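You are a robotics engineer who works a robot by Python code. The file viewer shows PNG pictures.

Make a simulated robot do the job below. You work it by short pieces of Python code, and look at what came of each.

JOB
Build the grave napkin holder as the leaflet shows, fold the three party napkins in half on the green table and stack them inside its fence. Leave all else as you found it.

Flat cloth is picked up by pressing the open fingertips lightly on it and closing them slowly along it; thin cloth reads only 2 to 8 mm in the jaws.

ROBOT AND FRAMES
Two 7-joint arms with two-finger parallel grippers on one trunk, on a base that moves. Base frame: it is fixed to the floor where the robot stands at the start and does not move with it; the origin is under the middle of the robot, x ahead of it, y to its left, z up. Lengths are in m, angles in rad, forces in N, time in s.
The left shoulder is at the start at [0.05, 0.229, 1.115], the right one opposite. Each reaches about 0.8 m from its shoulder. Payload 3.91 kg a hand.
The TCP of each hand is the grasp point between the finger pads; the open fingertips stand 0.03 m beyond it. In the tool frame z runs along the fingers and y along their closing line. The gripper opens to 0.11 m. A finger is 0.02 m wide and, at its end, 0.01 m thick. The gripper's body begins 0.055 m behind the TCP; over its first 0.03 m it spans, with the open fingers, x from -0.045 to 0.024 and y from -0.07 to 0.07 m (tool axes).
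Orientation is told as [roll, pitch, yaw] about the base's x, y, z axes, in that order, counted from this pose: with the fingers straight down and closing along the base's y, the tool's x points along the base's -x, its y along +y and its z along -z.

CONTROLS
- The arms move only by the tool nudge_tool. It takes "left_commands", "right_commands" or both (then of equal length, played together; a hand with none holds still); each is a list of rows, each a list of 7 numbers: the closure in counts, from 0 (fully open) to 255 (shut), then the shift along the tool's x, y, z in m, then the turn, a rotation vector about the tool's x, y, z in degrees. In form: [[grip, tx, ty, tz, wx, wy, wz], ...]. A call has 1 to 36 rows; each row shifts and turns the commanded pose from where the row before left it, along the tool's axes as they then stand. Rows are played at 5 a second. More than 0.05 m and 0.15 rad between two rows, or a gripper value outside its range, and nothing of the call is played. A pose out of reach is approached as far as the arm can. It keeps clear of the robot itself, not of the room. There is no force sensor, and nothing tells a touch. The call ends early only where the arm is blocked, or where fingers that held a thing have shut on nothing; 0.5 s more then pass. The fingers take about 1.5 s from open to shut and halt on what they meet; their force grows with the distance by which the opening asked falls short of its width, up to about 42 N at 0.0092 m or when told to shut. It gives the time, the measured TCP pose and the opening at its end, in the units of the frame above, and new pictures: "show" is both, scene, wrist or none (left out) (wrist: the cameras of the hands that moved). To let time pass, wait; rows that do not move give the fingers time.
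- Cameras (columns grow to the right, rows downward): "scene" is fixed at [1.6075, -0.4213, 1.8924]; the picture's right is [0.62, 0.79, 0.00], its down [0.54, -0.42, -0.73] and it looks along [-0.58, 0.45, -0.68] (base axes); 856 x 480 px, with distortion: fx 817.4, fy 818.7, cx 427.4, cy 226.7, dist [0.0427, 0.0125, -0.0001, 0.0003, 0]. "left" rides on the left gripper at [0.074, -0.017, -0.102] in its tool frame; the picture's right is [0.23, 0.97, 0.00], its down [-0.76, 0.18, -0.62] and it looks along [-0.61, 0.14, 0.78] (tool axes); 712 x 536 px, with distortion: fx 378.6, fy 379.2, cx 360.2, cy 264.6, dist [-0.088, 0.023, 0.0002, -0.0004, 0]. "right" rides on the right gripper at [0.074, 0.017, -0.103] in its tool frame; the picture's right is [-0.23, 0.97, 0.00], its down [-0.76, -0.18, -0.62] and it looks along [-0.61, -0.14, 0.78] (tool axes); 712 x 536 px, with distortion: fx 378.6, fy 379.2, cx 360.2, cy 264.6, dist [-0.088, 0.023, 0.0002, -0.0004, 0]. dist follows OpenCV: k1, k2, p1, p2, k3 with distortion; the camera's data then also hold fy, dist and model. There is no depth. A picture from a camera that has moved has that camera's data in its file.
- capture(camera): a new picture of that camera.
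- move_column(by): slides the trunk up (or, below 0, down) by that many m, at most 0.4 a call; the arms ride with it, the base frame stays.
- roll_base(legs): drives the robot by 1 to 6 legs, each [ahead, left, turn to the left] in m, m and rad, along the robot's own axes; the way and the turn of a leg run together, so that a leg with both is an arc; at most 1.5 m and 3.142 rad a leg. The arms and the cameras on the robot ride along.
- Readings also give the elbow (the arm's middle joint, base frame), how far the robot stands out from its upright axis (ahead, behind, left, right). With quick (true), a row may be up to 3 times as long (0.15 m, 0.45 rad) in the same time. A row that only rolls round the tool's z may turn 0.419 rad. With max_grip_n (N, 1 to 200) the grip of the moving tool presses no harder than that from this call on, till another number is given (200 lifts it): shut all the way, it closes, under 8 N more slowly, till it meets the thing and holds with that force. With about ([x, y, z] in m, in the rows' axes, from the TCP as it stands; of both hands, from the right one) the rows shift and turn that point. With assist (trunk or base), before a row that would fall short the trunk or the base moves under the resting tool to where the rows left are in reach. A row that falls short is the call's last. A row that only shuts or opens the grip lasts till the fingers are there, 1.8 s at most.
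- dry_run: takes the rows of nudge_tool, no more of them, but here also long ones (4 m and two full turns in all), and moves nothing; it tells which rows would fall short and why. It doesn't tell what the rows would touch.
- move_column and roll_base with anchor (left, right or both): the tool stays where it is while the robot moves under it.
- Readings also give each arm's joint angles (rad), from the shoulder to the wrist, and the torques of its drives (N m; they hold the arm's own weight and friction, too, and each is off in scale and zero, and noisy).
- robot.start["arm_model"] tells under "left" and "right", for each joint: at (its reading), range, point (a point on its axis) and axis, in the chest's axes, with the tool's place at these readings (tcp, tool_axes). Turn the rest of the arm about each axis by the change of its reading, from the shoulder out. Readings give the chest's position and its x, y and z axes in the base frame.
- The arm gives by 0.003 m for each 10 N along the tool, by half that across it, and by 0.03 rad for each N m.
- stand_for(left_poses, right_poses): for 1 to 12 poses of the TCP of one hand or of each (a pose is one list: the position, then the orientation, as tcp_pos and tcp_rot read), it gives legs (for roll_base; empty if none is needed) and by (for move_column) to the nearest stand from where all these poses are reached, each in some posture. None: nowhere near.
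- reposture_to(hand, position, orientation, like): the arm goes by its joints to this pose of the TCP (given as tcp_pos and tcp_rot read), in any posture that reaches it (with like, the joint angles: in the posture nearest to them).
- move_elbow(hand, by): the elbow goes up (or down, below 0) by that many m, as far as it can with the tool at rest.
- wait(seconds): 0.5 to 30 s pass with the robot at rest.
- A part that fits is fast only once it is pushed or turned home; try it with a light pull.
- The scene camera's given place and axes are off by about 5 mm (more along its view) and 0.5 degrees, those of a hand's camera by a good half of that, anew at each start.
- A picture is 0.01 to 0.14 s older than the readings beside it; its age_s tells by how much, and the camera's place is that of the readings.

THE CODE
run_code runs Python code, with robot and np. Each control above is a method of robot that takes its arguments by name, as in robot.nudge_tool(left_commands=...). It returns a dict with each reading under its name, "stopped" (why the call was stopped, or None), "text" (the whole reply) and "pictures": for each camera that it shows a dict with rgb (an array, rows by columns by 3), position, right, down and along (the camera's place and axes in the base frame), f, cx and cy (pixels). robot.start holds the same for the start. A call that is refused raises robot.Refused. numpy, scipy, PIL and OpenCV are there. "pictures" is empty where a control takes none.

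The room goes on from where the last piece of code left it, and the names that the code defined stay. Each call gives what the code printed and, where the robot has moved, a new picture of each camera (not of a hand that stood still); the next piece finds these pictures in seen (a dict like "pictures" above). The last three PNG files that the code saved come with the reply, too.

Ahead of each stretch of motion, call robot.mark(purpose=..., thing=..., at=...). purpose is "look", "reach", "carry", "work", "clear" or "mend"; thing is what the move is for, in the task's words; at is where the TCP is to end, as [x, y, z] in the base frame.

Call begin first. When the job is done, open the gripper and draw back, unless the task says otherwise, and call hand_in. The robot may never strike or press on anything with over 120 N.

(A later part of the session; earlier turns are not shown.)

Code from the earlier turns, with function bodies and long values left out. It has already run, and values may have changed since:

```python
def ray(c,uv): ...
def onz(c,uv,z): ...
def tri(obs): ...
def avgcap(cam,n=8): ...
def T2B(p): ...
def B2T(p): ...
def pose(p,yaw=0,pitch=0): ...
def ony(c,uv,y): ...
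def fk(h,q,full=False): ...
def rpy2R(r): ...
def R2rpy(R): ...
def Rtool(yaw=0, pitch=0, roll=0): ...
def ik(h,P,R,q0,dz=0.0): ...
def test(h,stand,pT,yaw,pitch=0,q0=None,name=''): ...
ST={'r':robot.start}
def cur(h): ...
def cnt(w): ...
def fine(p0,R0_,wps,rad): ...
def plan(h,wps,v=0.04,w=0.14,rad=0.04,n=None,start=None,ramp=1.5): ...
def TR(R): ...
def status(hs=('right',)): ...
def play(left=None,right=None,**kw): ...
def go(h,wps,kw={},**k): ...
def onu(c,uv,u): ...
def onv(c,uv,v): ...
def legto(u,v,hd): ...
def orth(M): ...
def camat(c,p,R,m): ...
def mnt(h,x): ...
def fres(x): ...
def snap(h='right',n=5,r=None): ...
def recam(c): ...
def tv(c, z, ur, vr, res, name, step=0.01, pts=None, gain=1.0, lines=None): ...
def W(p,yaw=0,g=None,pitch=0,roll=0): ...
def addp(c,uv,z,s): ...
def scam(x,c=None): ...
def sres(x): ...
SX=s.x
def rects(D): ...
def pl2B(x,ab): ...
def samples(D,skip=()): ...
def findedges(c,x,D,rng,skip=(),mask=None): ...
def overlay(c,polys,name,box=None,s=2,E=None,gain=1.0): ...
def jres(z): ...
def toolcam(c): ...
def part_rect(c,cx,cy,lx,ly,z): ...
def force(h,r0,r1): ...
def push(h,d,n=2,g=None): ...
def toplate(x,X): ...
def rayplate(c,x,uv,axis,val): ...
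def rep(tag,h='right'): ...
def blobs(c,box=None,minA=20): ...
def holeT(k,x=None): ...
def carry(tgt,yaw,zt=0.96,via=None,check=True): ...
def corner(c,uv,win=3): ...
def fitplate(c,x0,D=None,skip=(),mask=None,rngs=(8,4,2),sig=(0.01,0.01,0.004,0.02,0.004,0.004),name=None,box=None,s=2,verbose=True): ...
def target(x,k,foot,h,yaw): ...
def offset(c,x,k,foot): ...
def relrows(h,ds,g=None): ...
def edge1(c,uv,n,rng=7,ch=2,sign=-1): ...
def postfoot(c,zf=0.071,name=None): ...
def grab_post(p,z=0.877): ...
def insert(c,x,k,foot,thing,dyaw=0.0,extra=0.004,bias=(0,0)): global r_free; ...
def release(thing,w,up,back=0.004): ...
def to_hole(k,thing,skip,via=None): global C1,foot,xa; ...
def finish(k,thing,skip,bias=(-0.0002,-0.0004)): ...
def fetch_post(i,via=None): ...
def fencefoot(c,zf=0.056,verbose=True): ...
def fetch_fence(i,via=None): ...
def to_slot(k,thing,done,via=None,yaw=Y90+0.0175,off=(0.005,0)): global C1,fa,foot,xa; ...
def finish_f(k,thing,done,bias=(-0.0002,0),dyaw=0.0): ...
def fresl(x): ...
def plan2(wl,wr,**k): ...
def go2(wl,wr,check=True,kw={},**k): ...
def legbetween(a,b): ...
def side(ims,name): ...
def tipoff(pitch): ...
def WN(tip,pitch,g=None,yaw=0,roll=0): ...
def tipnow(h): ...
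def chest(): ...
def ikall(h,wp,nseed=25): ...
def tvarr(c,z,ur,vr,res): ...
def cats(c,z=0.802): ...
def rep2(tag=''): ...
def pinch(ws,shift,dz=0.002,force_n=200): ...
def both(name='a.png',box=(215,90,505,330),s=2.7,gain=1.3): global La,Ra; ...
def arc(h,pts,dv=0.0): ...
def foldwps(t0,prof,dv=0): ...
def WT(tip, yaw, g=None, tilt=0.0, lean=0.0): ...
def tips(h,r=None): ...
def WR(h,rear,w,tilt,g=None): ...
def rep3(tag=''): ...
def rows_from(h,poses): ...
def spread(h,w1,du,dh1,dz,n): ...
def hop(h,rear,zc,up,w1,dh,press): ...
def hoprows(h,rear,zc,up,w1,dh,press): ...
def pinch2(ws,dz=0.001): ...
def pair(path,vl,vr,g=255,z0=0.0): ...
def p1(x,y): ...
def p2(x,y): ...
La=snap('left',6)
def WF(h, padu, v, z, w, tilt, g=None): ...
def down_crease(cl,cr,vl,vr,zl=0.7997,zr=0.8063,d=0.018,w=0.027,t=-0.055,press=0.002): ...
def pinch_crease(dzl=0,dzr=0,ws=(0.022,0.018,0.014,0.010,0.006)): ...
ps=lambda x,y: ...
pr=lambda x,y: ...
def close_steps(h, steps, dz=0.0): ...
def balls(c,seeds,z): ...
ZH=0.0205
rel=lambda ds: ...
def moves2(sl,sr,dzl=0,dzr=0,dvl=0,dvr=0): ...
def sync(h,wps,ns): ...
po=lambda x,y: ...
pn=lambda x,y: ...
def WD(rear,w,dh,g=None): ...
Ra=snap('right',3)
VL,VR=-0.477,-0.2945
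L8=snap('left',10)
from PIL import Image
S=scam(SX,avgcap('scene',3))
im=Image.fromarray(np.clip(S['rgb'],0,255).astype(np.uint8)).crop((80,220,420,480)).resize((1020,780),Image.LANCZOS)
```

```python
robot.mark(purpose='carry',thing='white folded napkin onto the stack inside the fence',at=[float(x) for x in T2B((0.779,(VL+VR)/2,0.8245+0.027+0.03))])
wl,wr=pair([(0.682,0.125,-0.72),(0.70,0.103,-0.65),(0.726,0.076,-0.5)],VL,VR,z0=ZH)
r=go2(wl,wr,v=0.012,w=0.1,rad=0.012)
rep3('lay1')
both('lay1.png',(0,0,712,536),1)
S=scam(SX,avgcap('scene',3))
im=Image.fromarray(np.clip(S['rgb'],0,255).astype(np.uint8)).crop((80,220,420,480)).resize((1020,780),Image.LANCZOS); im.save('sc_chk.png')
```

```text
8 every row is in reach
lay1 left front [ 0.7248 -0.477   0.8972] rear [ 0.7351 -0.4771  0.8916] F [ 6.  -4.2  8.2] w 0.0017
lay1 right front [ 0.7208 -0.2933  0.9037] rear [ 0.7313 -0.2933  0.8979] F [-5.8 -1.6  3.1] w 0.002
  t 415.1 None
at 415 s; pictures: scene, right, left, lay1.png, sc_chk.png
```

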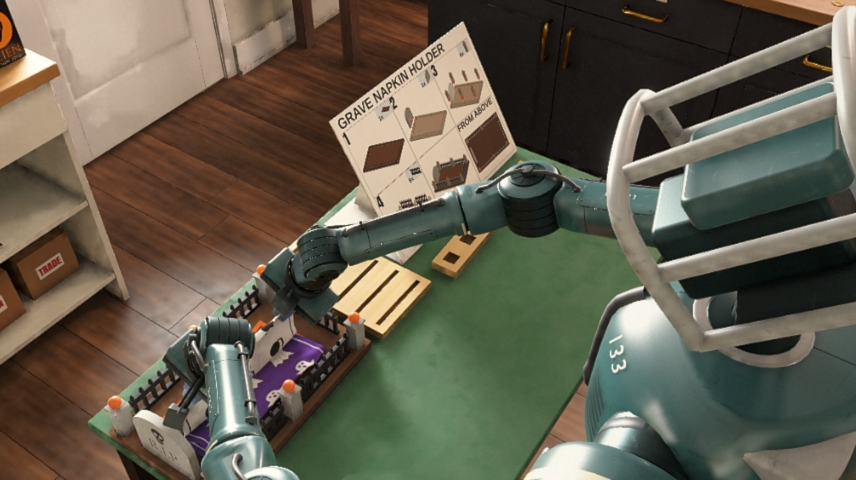

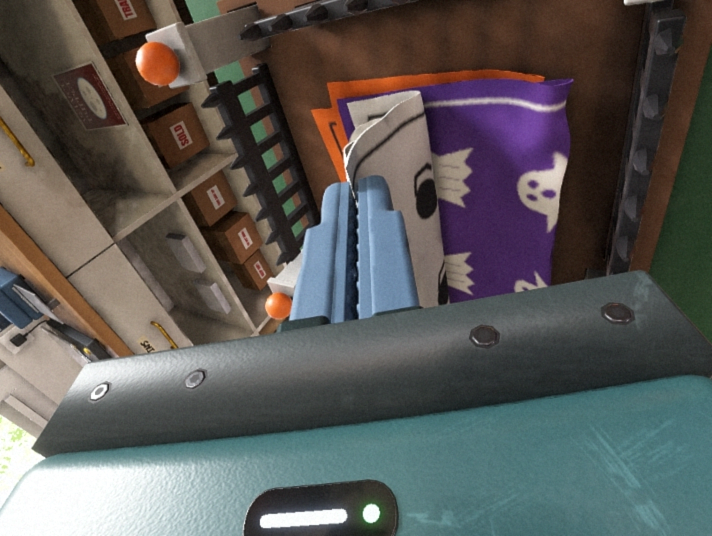

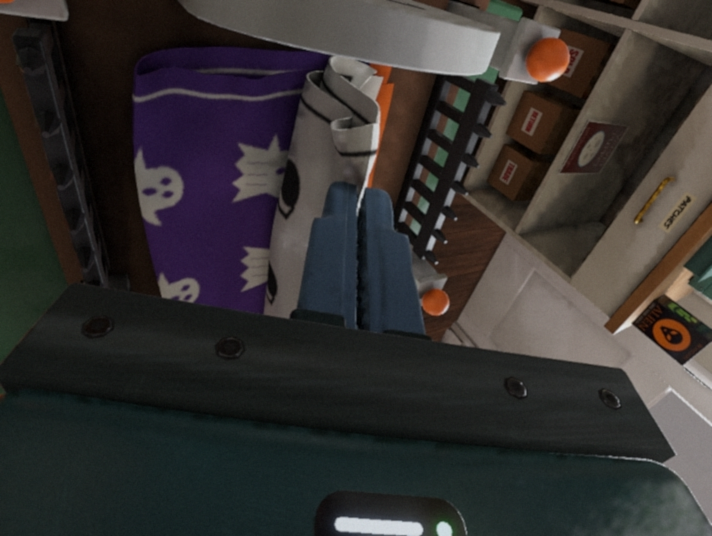

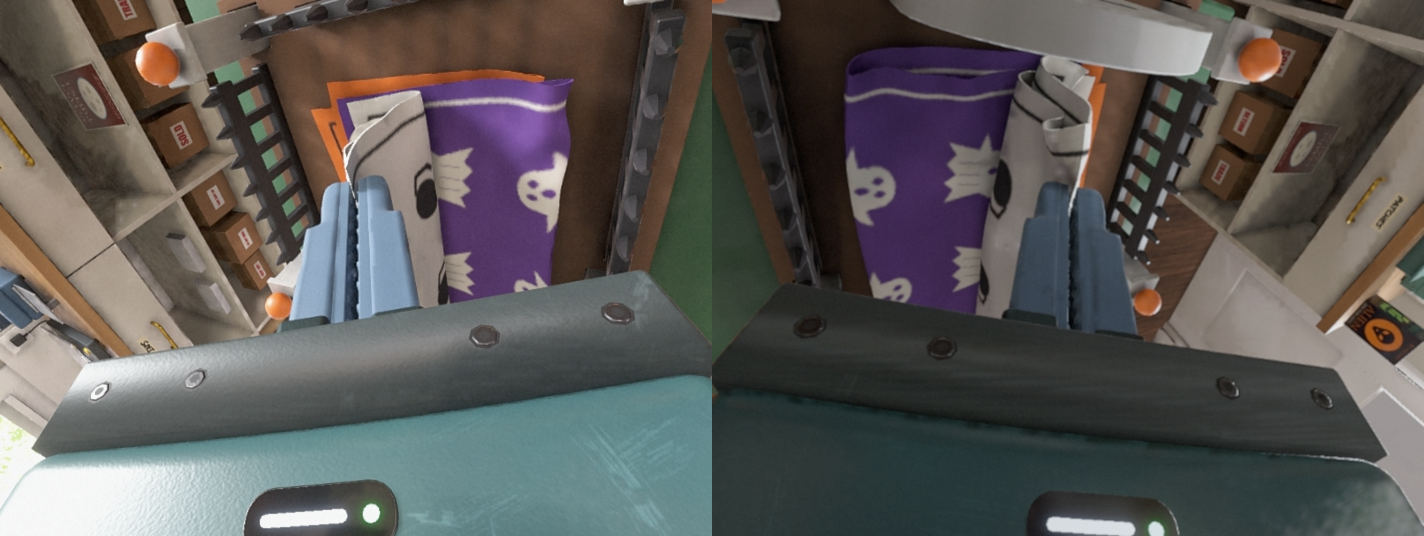

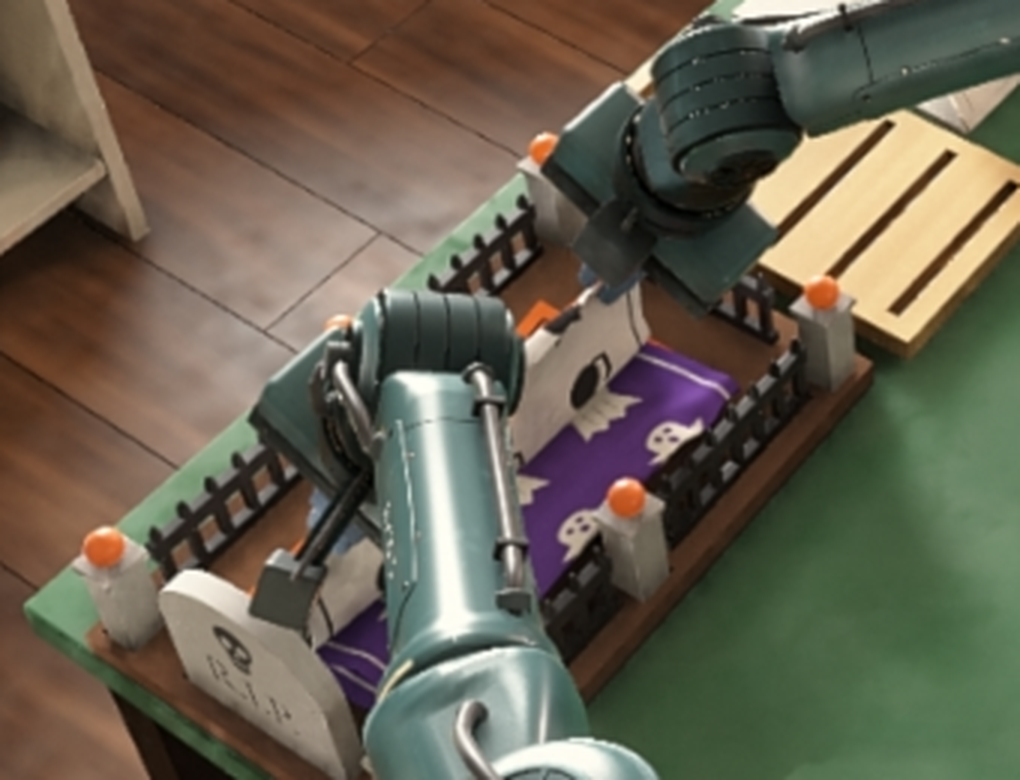

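```python
def crop(c,box,s):
    im=Image.fromarray(np.clip(c['rgb'],0,255).astype(np.uint8)).crop(box)
    return im.resize((int(im.width*s),int(im.height*s)),Image.LANCZOS)
a=crop(Ra,(290,50,500,260),3.4); b=crop(La,(240,30,450,240),3.4)
b=Image.fromarray(np.clip(np.array(b).astype(float)*1.5,0,255).astype(np.uint8))
w=Image.new('RGB',(a.width+b.width,a.height)); w.paste(a,(0,0)); w.paste(b,(a.width,0)); w.save('z.png')
```

```text
at 415 s; pictures: z.png
```

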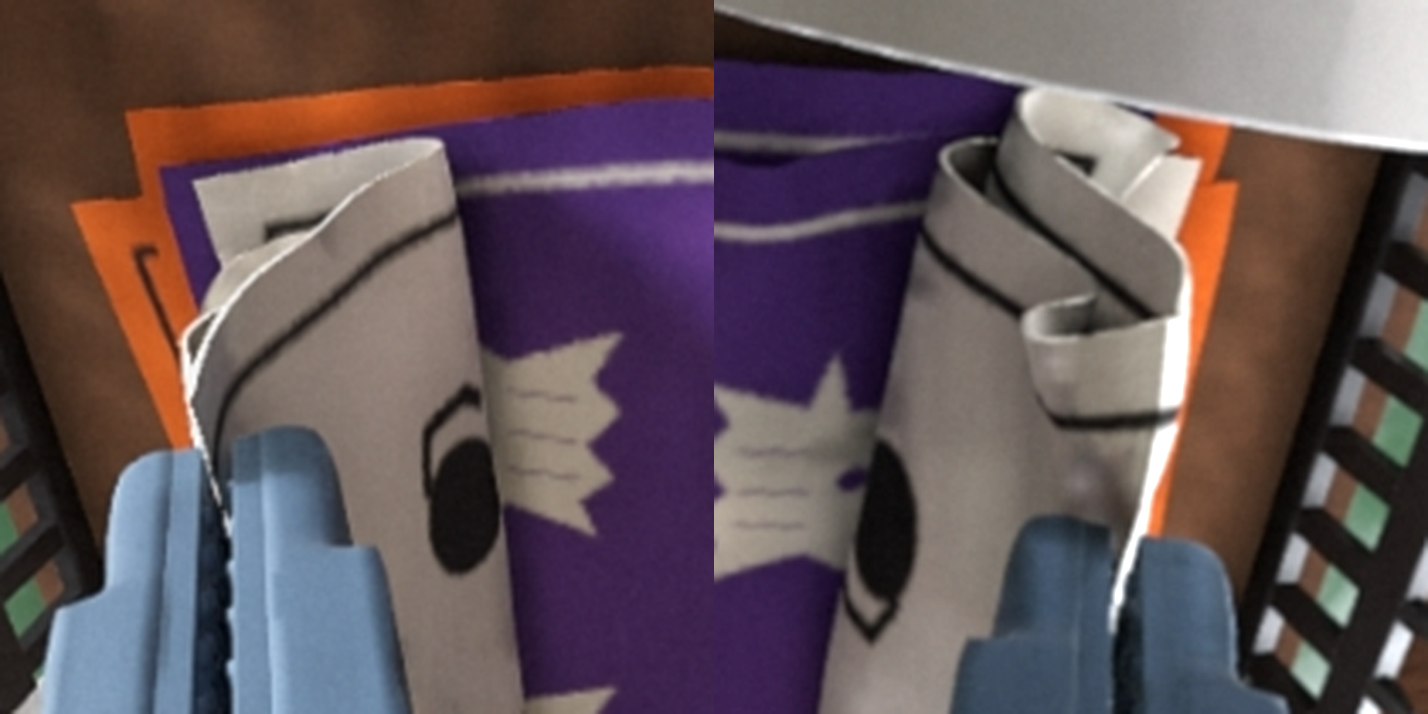

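```python
print('R white corner',onz(Ra,(290+195/3.4,50+182/3.4),0.833))
print('R purple corner',onz(Ra,(290+160/3.4,50+167/3.4),0.830))
print('R bend',onz(Ra,(290+445/3.4,50+150/3.4),0.84))
print('L white corner',onz(La,(240+(1200-714)/3.4,30+158/3.4),0.827))
print('L white top corner',onz(La,(240+(1180-714)/3.4,30+140/3.4),0.832))
```

```text
R white corner [ 0.7369 -0.0592  0.833 ]
R purple corner [ 0.7286 -0.0597  0.83  ]
R bend [ 0.7795 -0.0415  0.84  ]
L white corner [ 0.8075 -0.2834  0.827 ]
L white top corner [ 0.8158 -0.2843  0.832 ]
at 415 s; pictures: none, as the robot has not moved
```

```python
for n,c,p,z in [('R white corner',Ra,(290+195/3.4,50+182/3.4),0.833),('R purple corner',Ra,(290+160/3.4,50+167/3.4),0.830),('R bend',Ra,(290+445/3.4,50+150/3.4),0.84),('L white corner',La,(240+(1200-714)/3.4,30+158/3.4),0.827),('L white top corner',La,(240+(1180-714)/3.4,30+140/3.4),0.832)]:
    print(n,np.round(B2T(onz(c,p,z)),4))
```

```text
R white corner [ 0.6856 -0.2764  0.833 ]
R purple corner [ 0.6776 -0.2744  0.83  ]
R bend [ 0.7316 -0.2722  0.84  ]
L white corner [ 0.6862 -0.5115  0.827 ]
L white top corner [ 0.6938 -0.5148  0.832 ]
at 415 s; pictures: none, as the robot has not moved
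```

```python
wl,wr=pair([(0.756,0.050,-0.32),(0.773,0.036,-0.24),(0.781,0.027,-0.18)],VL,VR,z0=ZH)
r=go2(wl,wr,v=0.012,w=0.1,rad=0.012)
rep3('lay2')
both('lay2.png',(0,0,712,536),1)
a=crop(Ra,(200,0,520,300),2.2); b=crop(La,(190,0,510,300),2.2)
b=Image.fromarray(np.clip(np.array(b).astype(float)*1.4,0,255).astype(np.uint8))
w=Image.new('RGB',(a.width+b.width,a.height)); w.paste(a,(0,0)); w.paste(b,(a.width,0)); w.save('z.png')
```

```text
7 every row is in reach
lay2 left front [ 0.779  -0.4766  0.8457] rear [ 0.7905 -0.4766  0.8436] F [ 6.7 -2.6  8.8] w 0.0017
lay2 right front [ 0.775  -0.295   0.8532] rear [ 0.7868 -0.295   0.851 ] F [-1.5 -0.2  3.3] w 0.002
  t 417.0 None
at 417 s; pictures: scene, right, left, lay2.png, z.png
```

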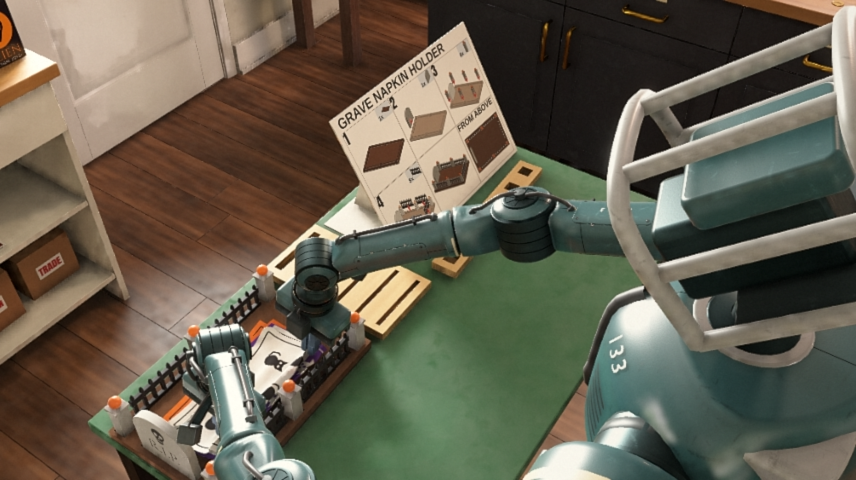

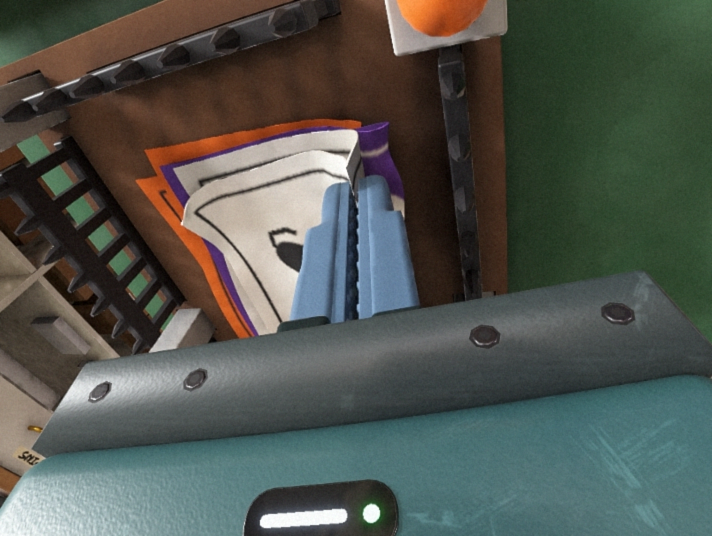

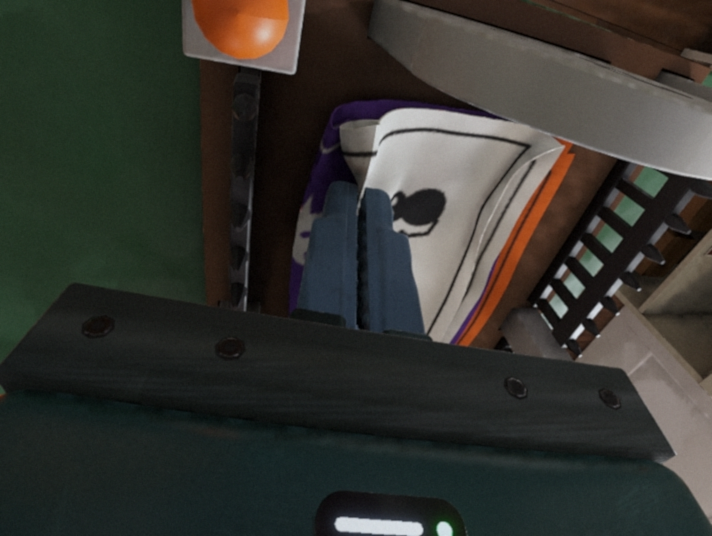

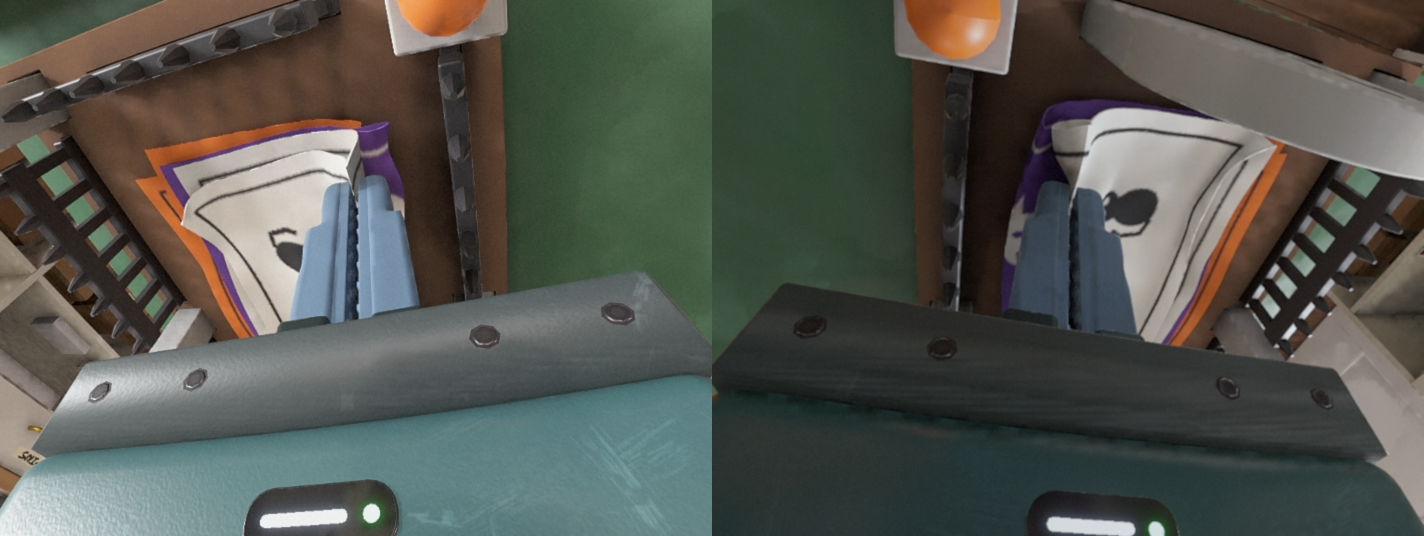

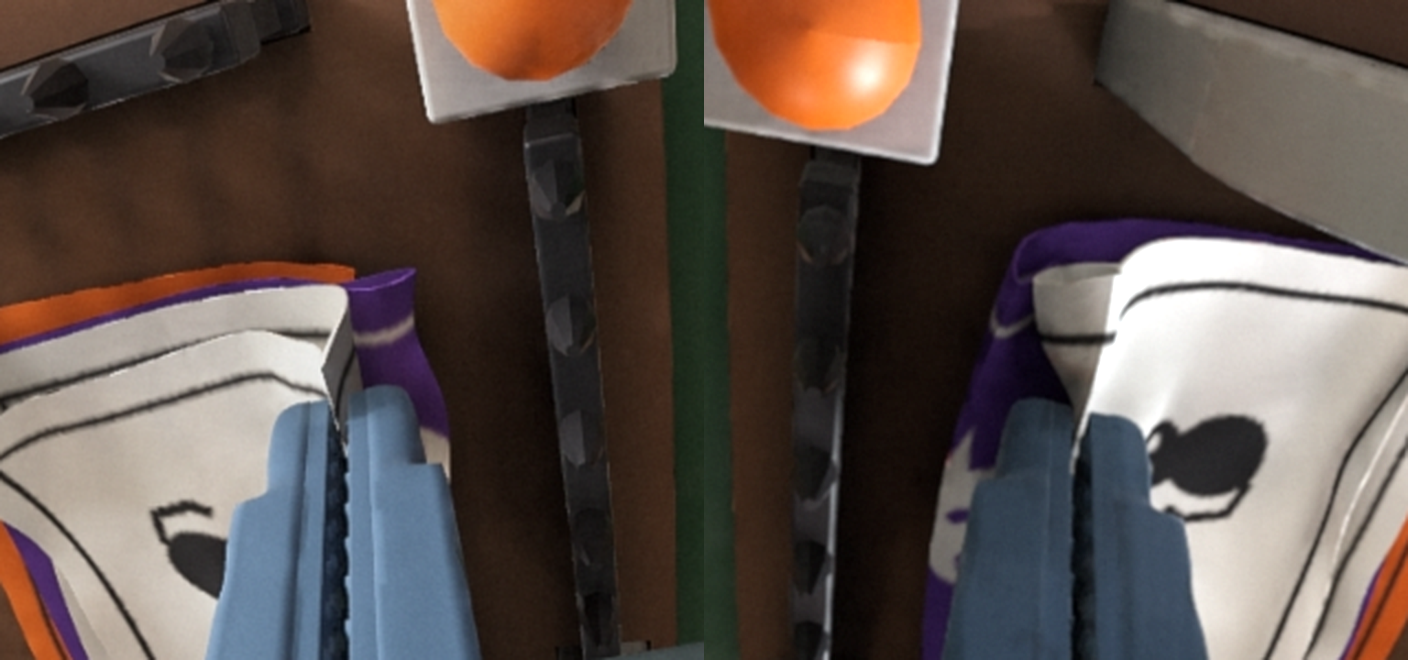

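```python
for n,c,p,z in [('R fence spike',Ra,(461,198),0.875),('R fence rail inner',Ra,(449,198),0.866),('R fence spike2',Ra,(466,243),0.875),('L fence spike',La,(244,168),0.869),('L rail inner',La,(256,168),0.860),('R bottom bend',Ra,(358,135),0.84),('R crease end',Ra,(347,167),0.855),('L bend',La,(339,128),0.838),('L top',La,(380,120),0.85)]:
    print(n,np.round(B2T(onz(c,p,z)),4))
print(B2T(Ra['position']),B2T(La['position']))
# finger profile in the right camera: points on the finger's camera-side face (tool x=+0.01)
r=ST['r']; p=np.array(r['right_tcp_pos']); R=rpy2R(r['right_tcp_rot'])
for px in [(386,178),(393,212),(403,213),(410,260),(418,305)]:
    d=ray(Ra,px)[0]; o=Ra['position']; ol=R.T@(o-p); dl=R.T@d; t=(0.01-ol[0])/dl[0]; q=ol+t*dl
    print(px,np.round(q,4),np.round(B2T(p+R@q),4))
```

```text
R fence spike [ 0.8204 -0.2848  0.875 ]
R fence rail inner [ 0.8164 -0.2897  0.866 ]
R fence spike2 [ 0.8209 -0.3024  0.875 ]
L fence spike [ 0.8275 -0.499   0.869 ]
L rail inner [ 0.8242 -0.4951  0.86  ]
R bottom bend [ 0.7835 -0.2728  0.84  ]
R crease end [ 0.7807 -0.2786  0.855 ]
L bend [ 0.7963 -0.5045  0.838 ]
L top [ 0.7857 -0.5136  0.85  ]
[ 0.8217 -0.222   0.9797] [ 0.824  -0.5503  0.9731]
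(386, 178) [0.01   0.0124 0.0247] [ 0.7941 -0.285   0.855 ]
(393, 212) [0.01   0.0133 0.0001] [ 0.7993 -0.2849  0.879 ]
(403, 213) [ 0.01    0.0163 -0.0016] [ 0.8026 -0.2849  0.8802]
(410, 260) [ 0.01    0.016  -0.0252] [ 0.8066 -0.2847  0.9035]
(418, 305) [ 0.01    0.016  -0.0419] [ 0.8097 -0.2847  0.9198]
at 417 s; pictures: none, as the robot has not moved
```

```python
wl,wr=pair([(0.786,0.026,-0.2)],VL,VR,z0=ZH)
r=go2(wl,wr,v=0.006,w=0.1,rad=0.004)
robot.mark(purpose='clear',thing='white folded napkin on the stack',at=[float(x) for x in T2B((0.787,(VL+VR)/2,0.8245+0.115+0.03))])
g=cnt(0.014)
r=play(left=[[g,0,0,0,0,0,0]],right=[[g,0,0,0,0,0,0]])
rep3('open')
wl,wr=pair([(0.787,0.05,-0.2),(0.788,0.115,-0.18)],VL,VR,g=g,z0=ZH)
r=go2(wl,wr,v=0.015,w=0.1,rad=0.01)
rep3('up')
both('lay3.png',(0,0,712,536),1)
a=crop(Ra,(200,0,520,320),2.2); b=crop(La,(190,0,510,320),2.2)
b=Image.fromarray(np.clip(np.array(b).astype(float)*1.3,0,255).astype(np.uint8))
w=Image.new('RGB',(a.width+b.width,a.height)); w.paste(a,(0,0)); w.paste(b,(a.width,0)); w.save('z.png')
S=scam(SX,avgcap('scene',3))
crop(S,(80,220,420,480),3).save('sc_chk.png')
```

```text
3 every row is in reach
open left front [ 0.7782 -0.4773  0.8472] rear [ 0.8016 -0.4774  0.8424] F [ 8.2 -3.4  9.8] w 0.0139
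open right front [ 0.7738 -0.2944  0.8533] rear [ 0.7972 -0.2945  0.8487] F [-3.6 -2.1  2.2] w 0.0139
  t 418.6 None
8 every row is in reach
up left front [ 0.7796 -0.477   0.935 ] rear [ 0.8031 -0.4769  0.9306] F [ 2.9 -1.5  5.4] w 0.0139
up right front [ 0.7771 -0.2949  0.9425] rear [ 0.8006 -0.2947  0.9381] F [-0.7  0.3  5.6] w 0.0139
  t 420.7 None
at 421 s; pictures: scene, right, left, lay3.png, z.png, sc_chk.png
```

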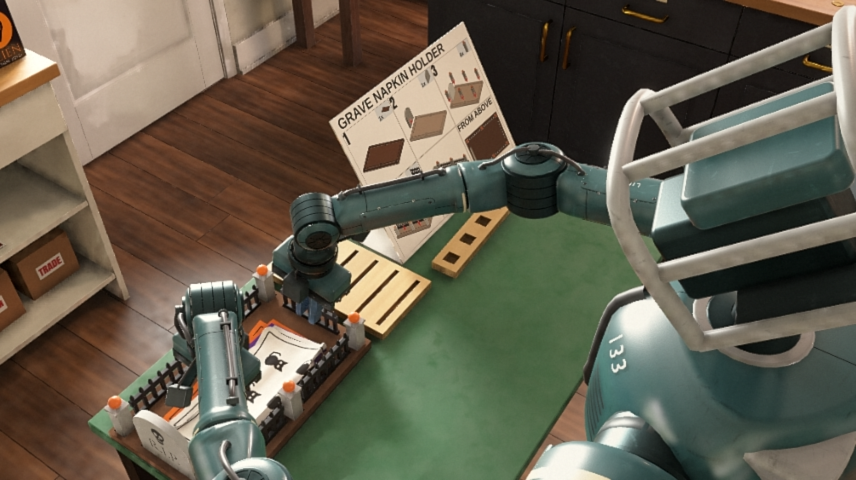

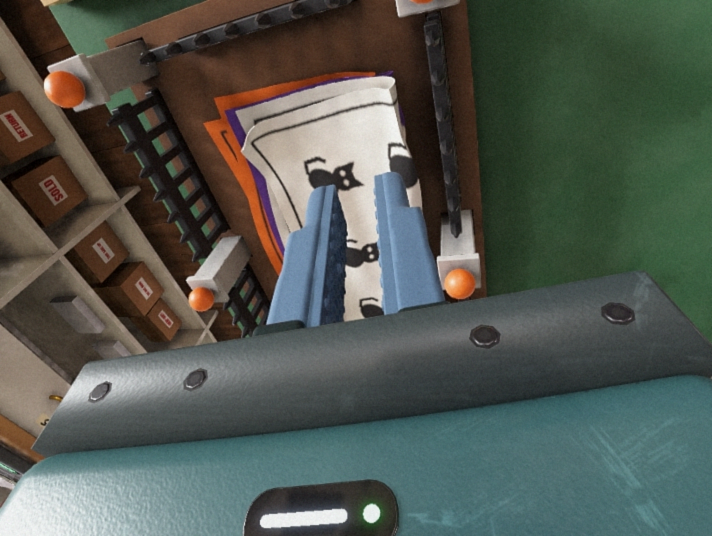

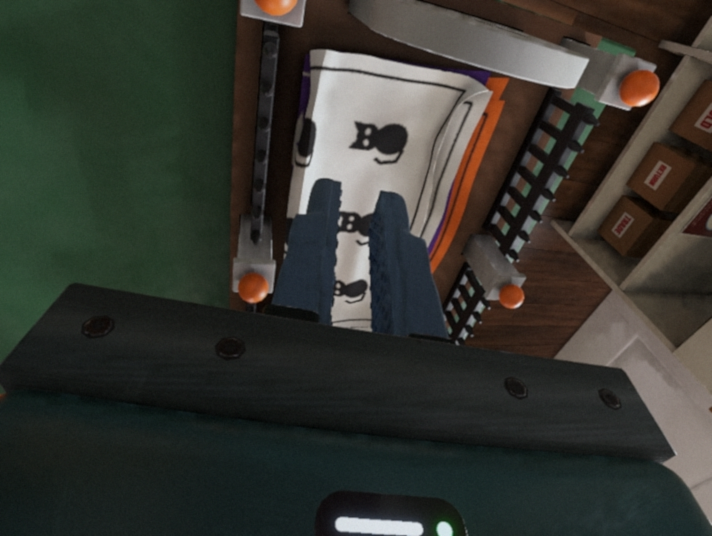

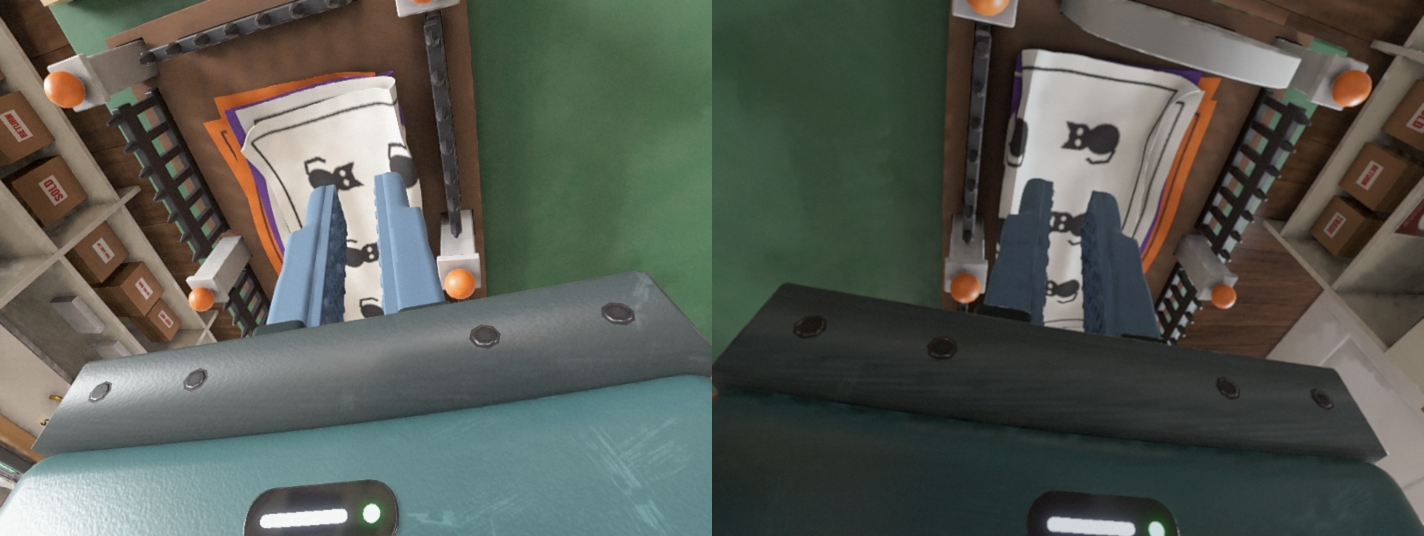

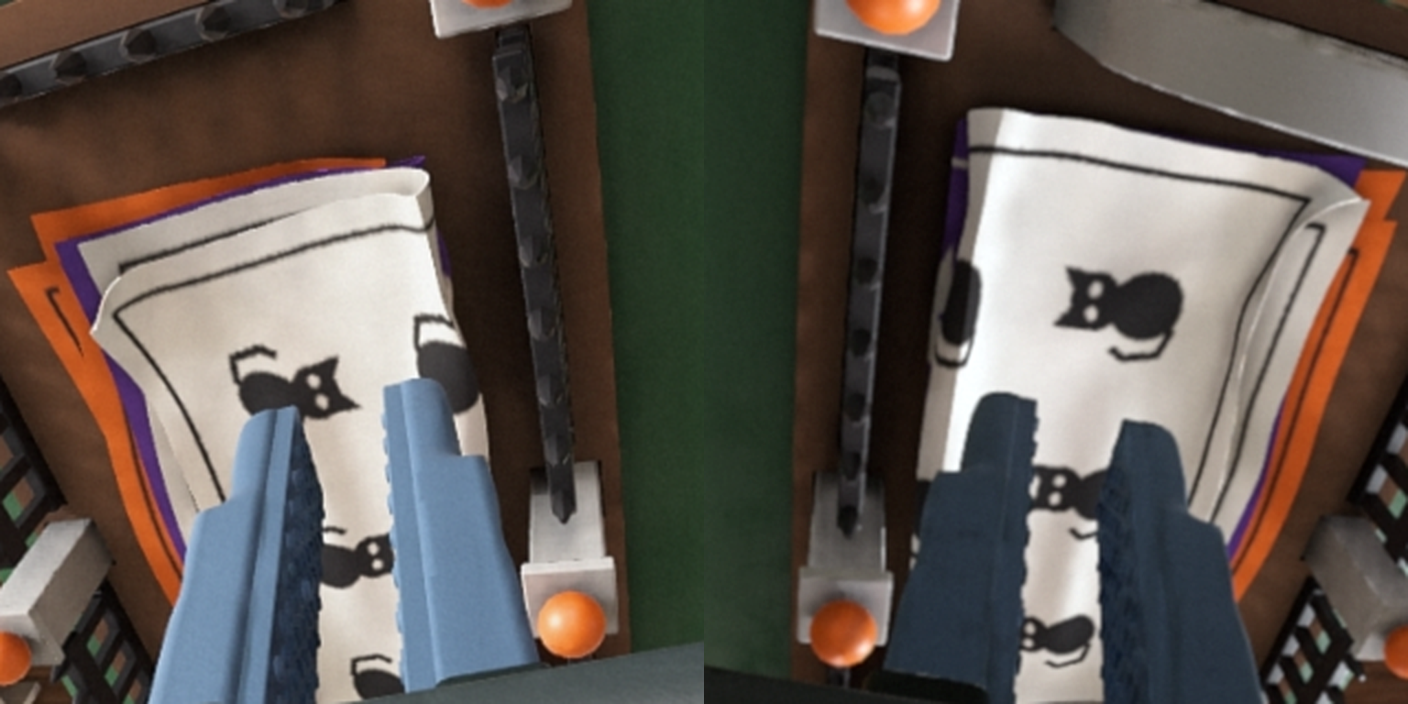

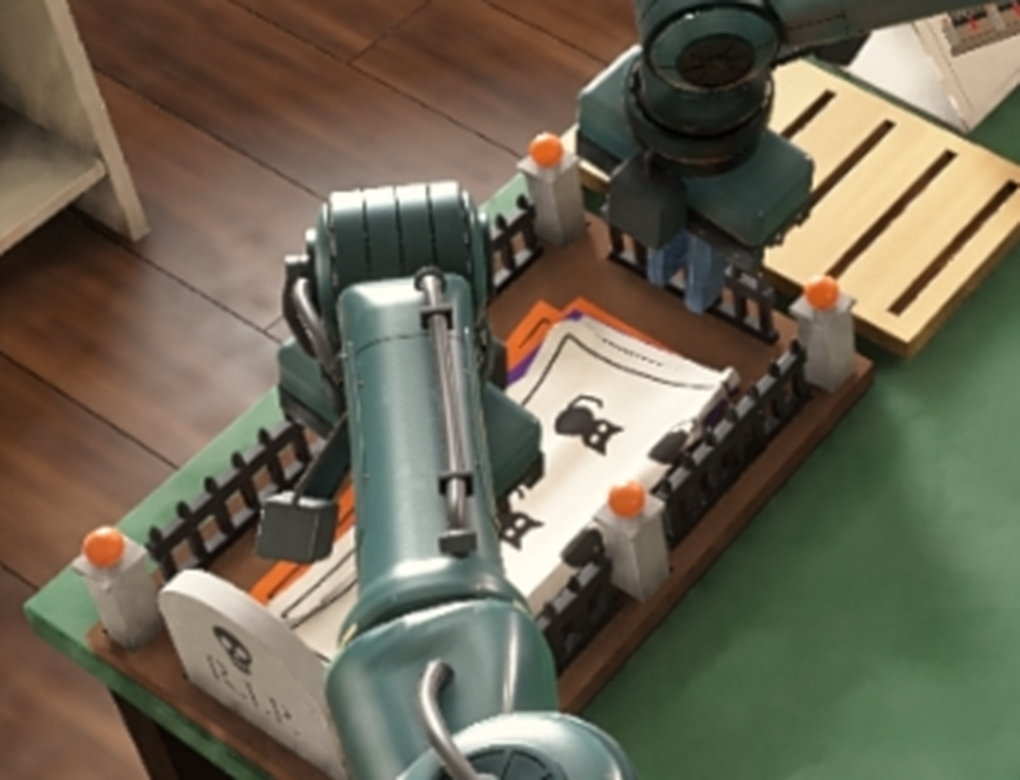

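```python
S=scam(SX,avgcap('scene',8))
La=snap('left',4); Ra=snap('right',4)
a=crop(S,(235,305,345,385),8); a.save('s1.png')
b=crop(Ra,(195,55,435,200),5); b.save('r1.png')
c=crop(La,(280,30,520,190),5); c.save('l1.png')
```

```text
at 421 s; pictures: s1.png, r1.png, l1.png
```

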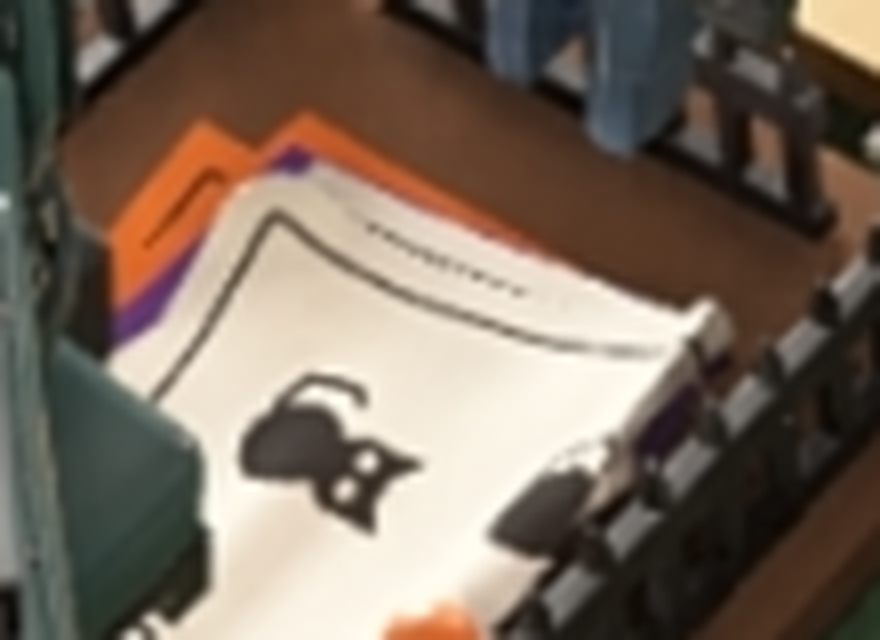

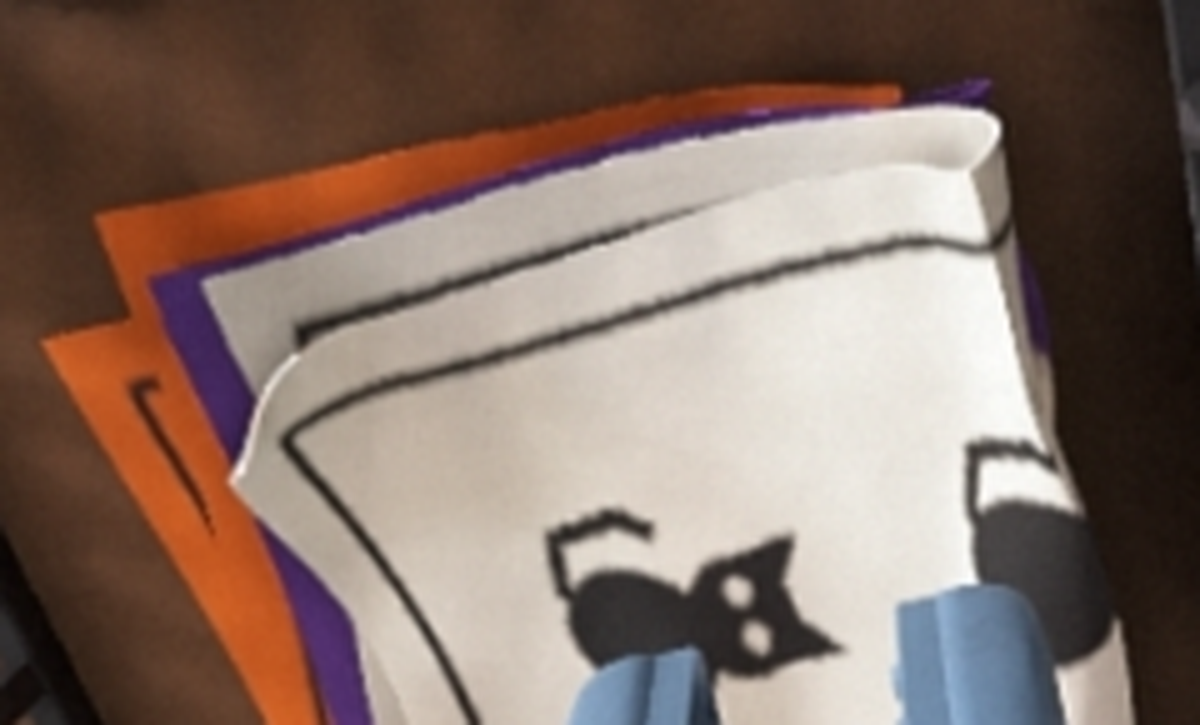

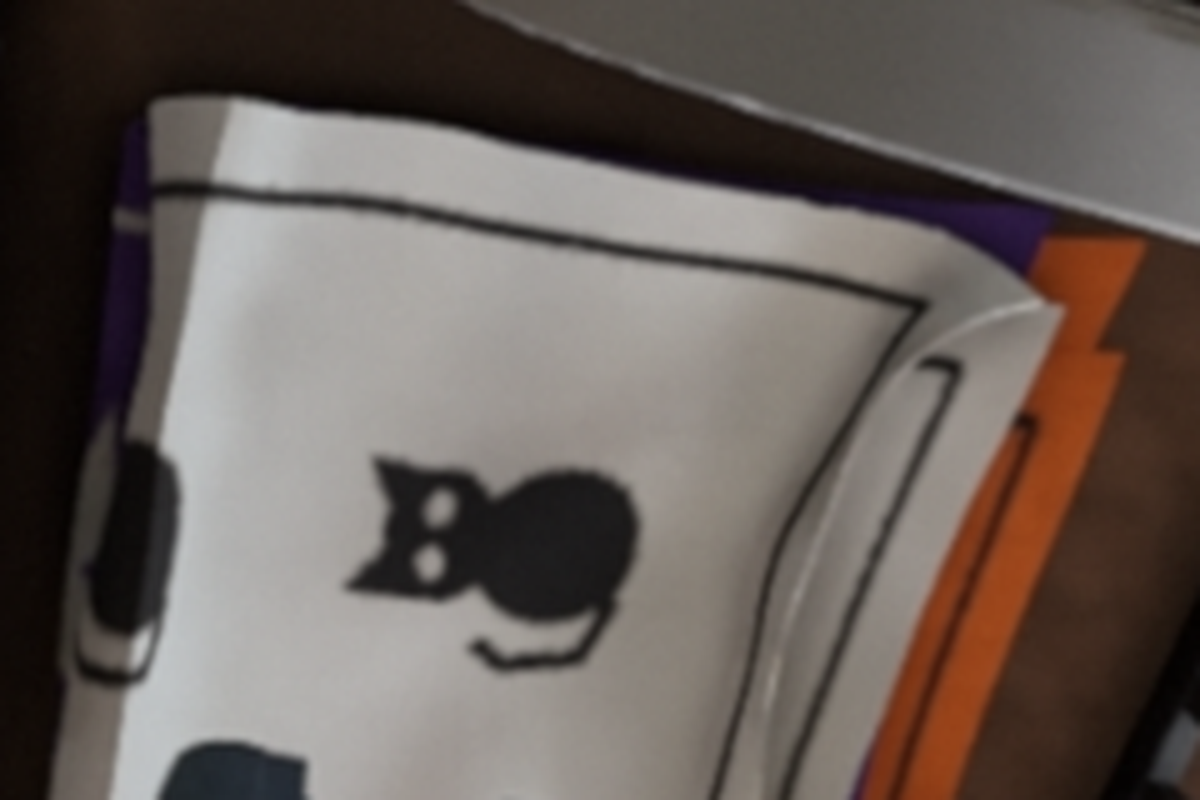

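```python
def Rp(x,y): return (195+x/5-0.5,55+y/5-0.5)
def Sp(x,y): return (235+x/8-0.5,305+y/8-0.5)
def Lp(x,y): return (280+x/5-0.5,30+y/5-0.5)
pts={'orange bottom corner':((42,342),(205,118)),'orange top corner':((95,215),(306,110)),'purple corner':((150,279),(298,145)),'white bottom corner':((200,280),(315,163)),'white border corner':((286,440),(275,211)),'white top corner':((232,482),(248,180)),'crease top':((970,170),(703,298)),'cat ear':((845,650),(376,533)),'cat ear2':((793,535),(423,463))}
for k,(a,b) in pts.items():
    t=tri([(Ra,Rp(*a)),(S,Sp(*b))])
    print(k,t if not isinstance(t,tuple) else (np.round(B2T(t[0]),4),t[1:]), '' if isinstance(t,tuple) else np.round(B2T(t),4))
for k,p,z in [('L bottom corner',(1063,305),0.825),('L top corner',(1045,303),0.84),('L border corner',(922,303),0.832),('L crease',(150,100),0.838),('L purple',(1053,208),0.823),('L orange top',(1146,238),0.821),('L orange bottom',(1125,352),0.819)]:
    print(k,np.round(B2T(onz(La,Lp(*p),z)),4))
```

```text
orange bottom corner (array([ 0.6618, -0.2799,  0.8289]), ([0.0055, 0.0055],)) 
orange top corner (array([ 0.6771, -0.2654,  0.8273]), ([0.0054, 0.0054],)) 
purple corner (array([ 0.6828, -0.2745,  0.8288]), ([0.0059, 0.0059],)) 
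white bottom corner (array([ 0.6892, -0.2761,  0.8282]), ([0.0055, 0.0055],)) 
white border corner (array([ 0.6982, -0.2964,  0.8382]), ([0.0054, 0.0054],)) 
white top corner (array([ 0.6935, -0.2979,  0.8469]), ([0.0056, 0.0056],)) 
crease top (array([ 0.7973, -0.2741,  0.8527]), ([0.0044, 0.0044],)) 
cat ear (array([ 0.7648, -0.3426,  0.8271]), ([0.0061, 0.0061],)) 
cat ear2 (array([ 0.7613, -0.3241,  0.8274]), ([0.0058, 0.0058],)) 
L bottom corner [ 0.6883 -0.5127  0.825 ]
L top corner [ 0.6998 -0.5148  0.84  ]
L border corner [ 0.7114 -0.51    0.832 ]
L crease [ 0.8088 -0.5138  0.838 ]
L purple [ 0.6939 -0.5232  0.823 ]
L orange top [ 0.6781 -0.5224  0.821 ]
L orange bottom [ 0.6727 -0.5079  0.819 ]
at 421 s; pictures: none, as the robot has not moved
```

```python
robot.mark(purpose='clear',thing='grave napkin holder with the stacked napkins',at=[float(x) for x in T2B((1.0,(VL+VR)/2,0.8245+0.17+0.03))])
wl1,wr1=pair([(0.84,0.145,-0.18)],VL,VR,g=cnt(0.05),z0=ZH)
wl2,wr2=pair([(1.0,0.17,-0.18)],VL,VR,g=0,z0=ZH)
r=go2(wl1+wl2,wr1+wr2,v=0.03,w=0.1,rad=0.03)
rep3('back')
print(r['text'][:1200])
S=scam(SX,avgcap('scene',8))
crop(S,(80,220,420,480),3.5).save('sc_chk.png')
```

```text
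9 every row is in reach
back left front [ 0.9455 -0.4771  0.9978] rear [ 1.0634 -0.4772  0.9762] F [ 1.9 -1.1 -3.2] w 0.1099
back right front [ 0.9406 -0.2951  1.0064] rear [ 1.0587 -0.2953  0.9854] F [-0.2 -3.3 -3.1] w 0.1099
  t 423.5 None
time: 423.5
left_tcp_pos: [1.1062, -0.1541, 1.0165]
left_tcp_rot: [0.181, 0.0, 1.873]
left_width: 0.1099
left_joint angles: [1.449, 0.836, -1.546, 2.169, 1.288, -1.518, -0.234]
left_joint torques: [13.66, -0.2, 7.0, -0.23, -0.15, -0.17, 0.07]
left_elbow: [1.3099, -0.391, 1.2081]
right_tcp_pos: [1.0472, 0.0181, 1.0254]
right_tcp_rot: [-0.176, 0.0, -1.269]
right_width: 0.1099
right_joint angles: [1.491, 0.372, -1.562, 1.937, 1.318, -1.576, -0.005]
right_joint torques: [15.26, -1.78, 9.54, -0.49, 0.08, -0.31, -0.16]
right_elbow: [1.0101, 0.321, 1.212]
left joints allow a turn about the tool's z of: [2.793, -3.316]
right joints allow a turn about the tool's z of: [3.142, -2.967]
trunk travel left (down, up): [-0.456, 0.047]
robot x, y, heading: [1.437, 0.1172, -2.839]
stands out: [0.47, 0.3, 0.51, 0.38]
chest position: [1.4358, 0.1156, 1.2351]
chest axes: [[-0.9542, -0.2991, 0.0], [0.2991, -0.9542, 0.0], [0.0, 0.0, 1.0]]
at 424 s; pictures: scene, right, left, sc_chk.png
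```

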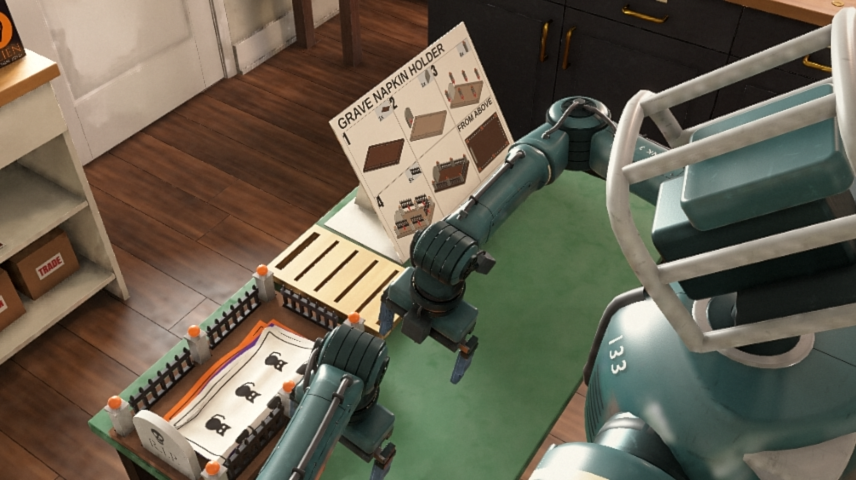

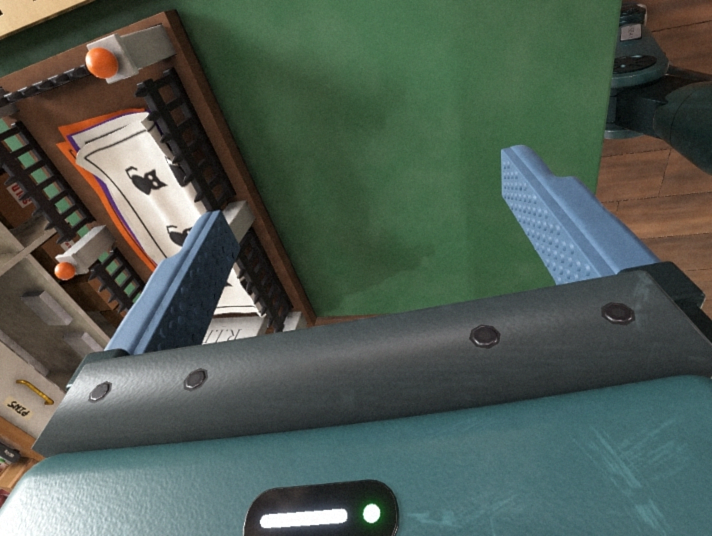

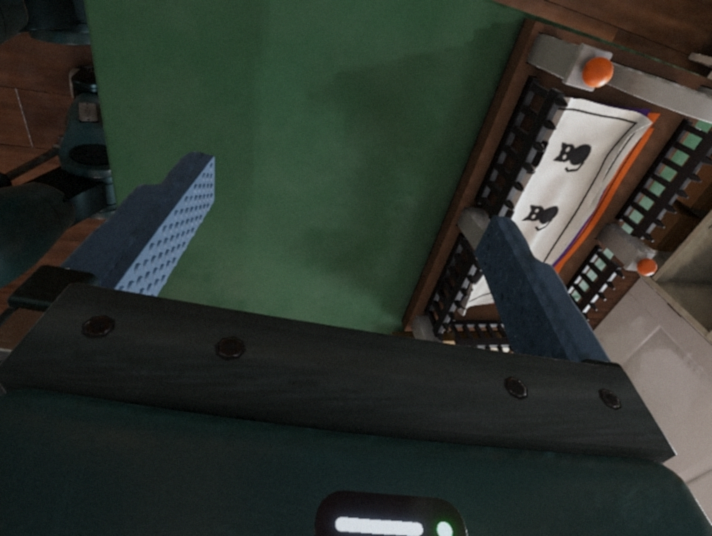

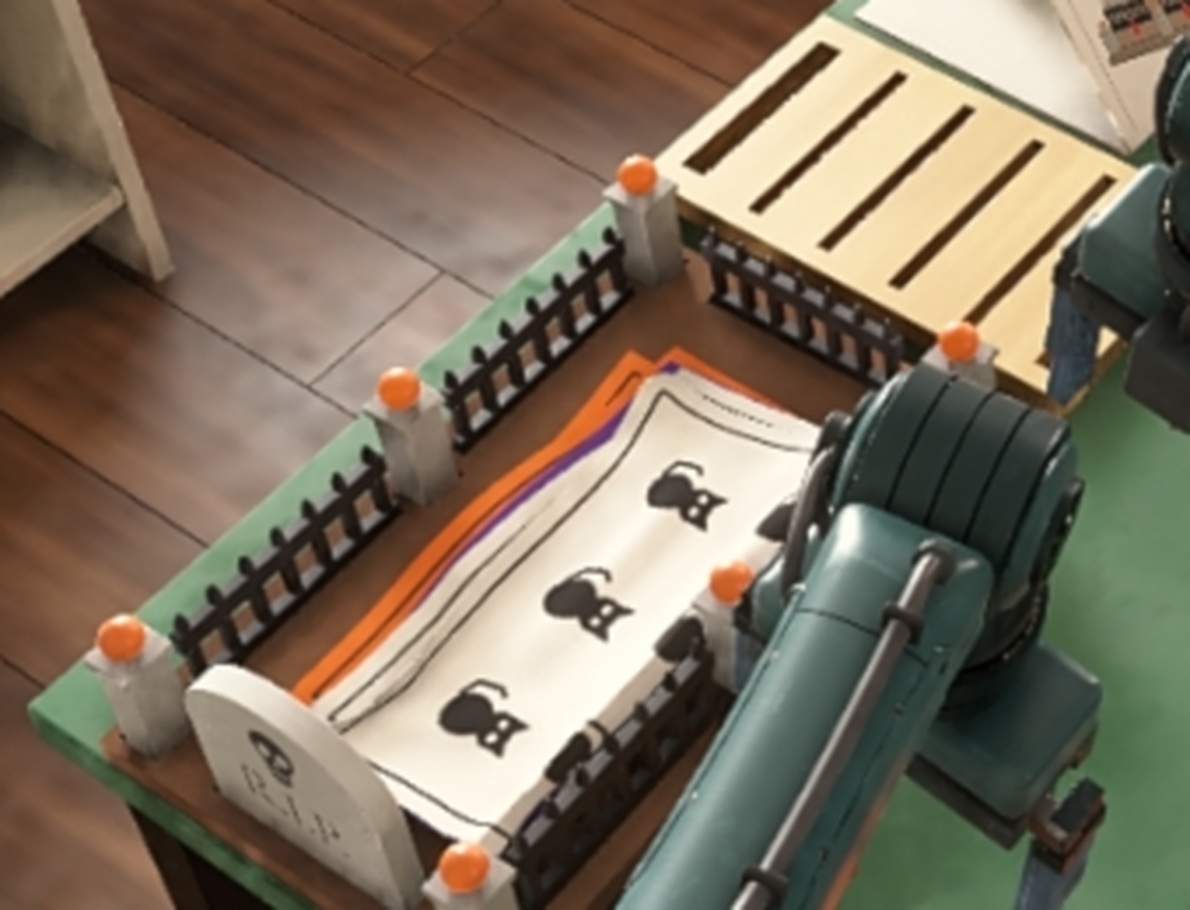

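```python
s0=robot.start['pictures']['scene']
A=crop(s0,(60,0,660,480),1.5); B=crop(S,(60,0,660,480),1.5)
w=Image.new('RGB',(A.width*2,A.height)); w.paste(A,(0,0)); w.paste(B,(A.width,0)); w.save('cmp.png')
crop(S,(320,10,530,270),4.5).save('leaf.png')
Ra=snap('right',4); La=snap('left',4)
a=crop(Ra,(0,0,330,360),2.4); b=crop(La,(390,0,712,360),2.4)
b=Image.fromarray(np.clip(np.array(b).astype(float)*1.4,0,255).astype(np.uint8))
w=Image.new('RGB',(a.width+b.width,a.height)); w.paste(a,(0,0)); w.paste(b,(a.width,0)); w.save('z.png')
```

```text
at 424 s; pictures: cmp.png, leaf.png, z.png
```

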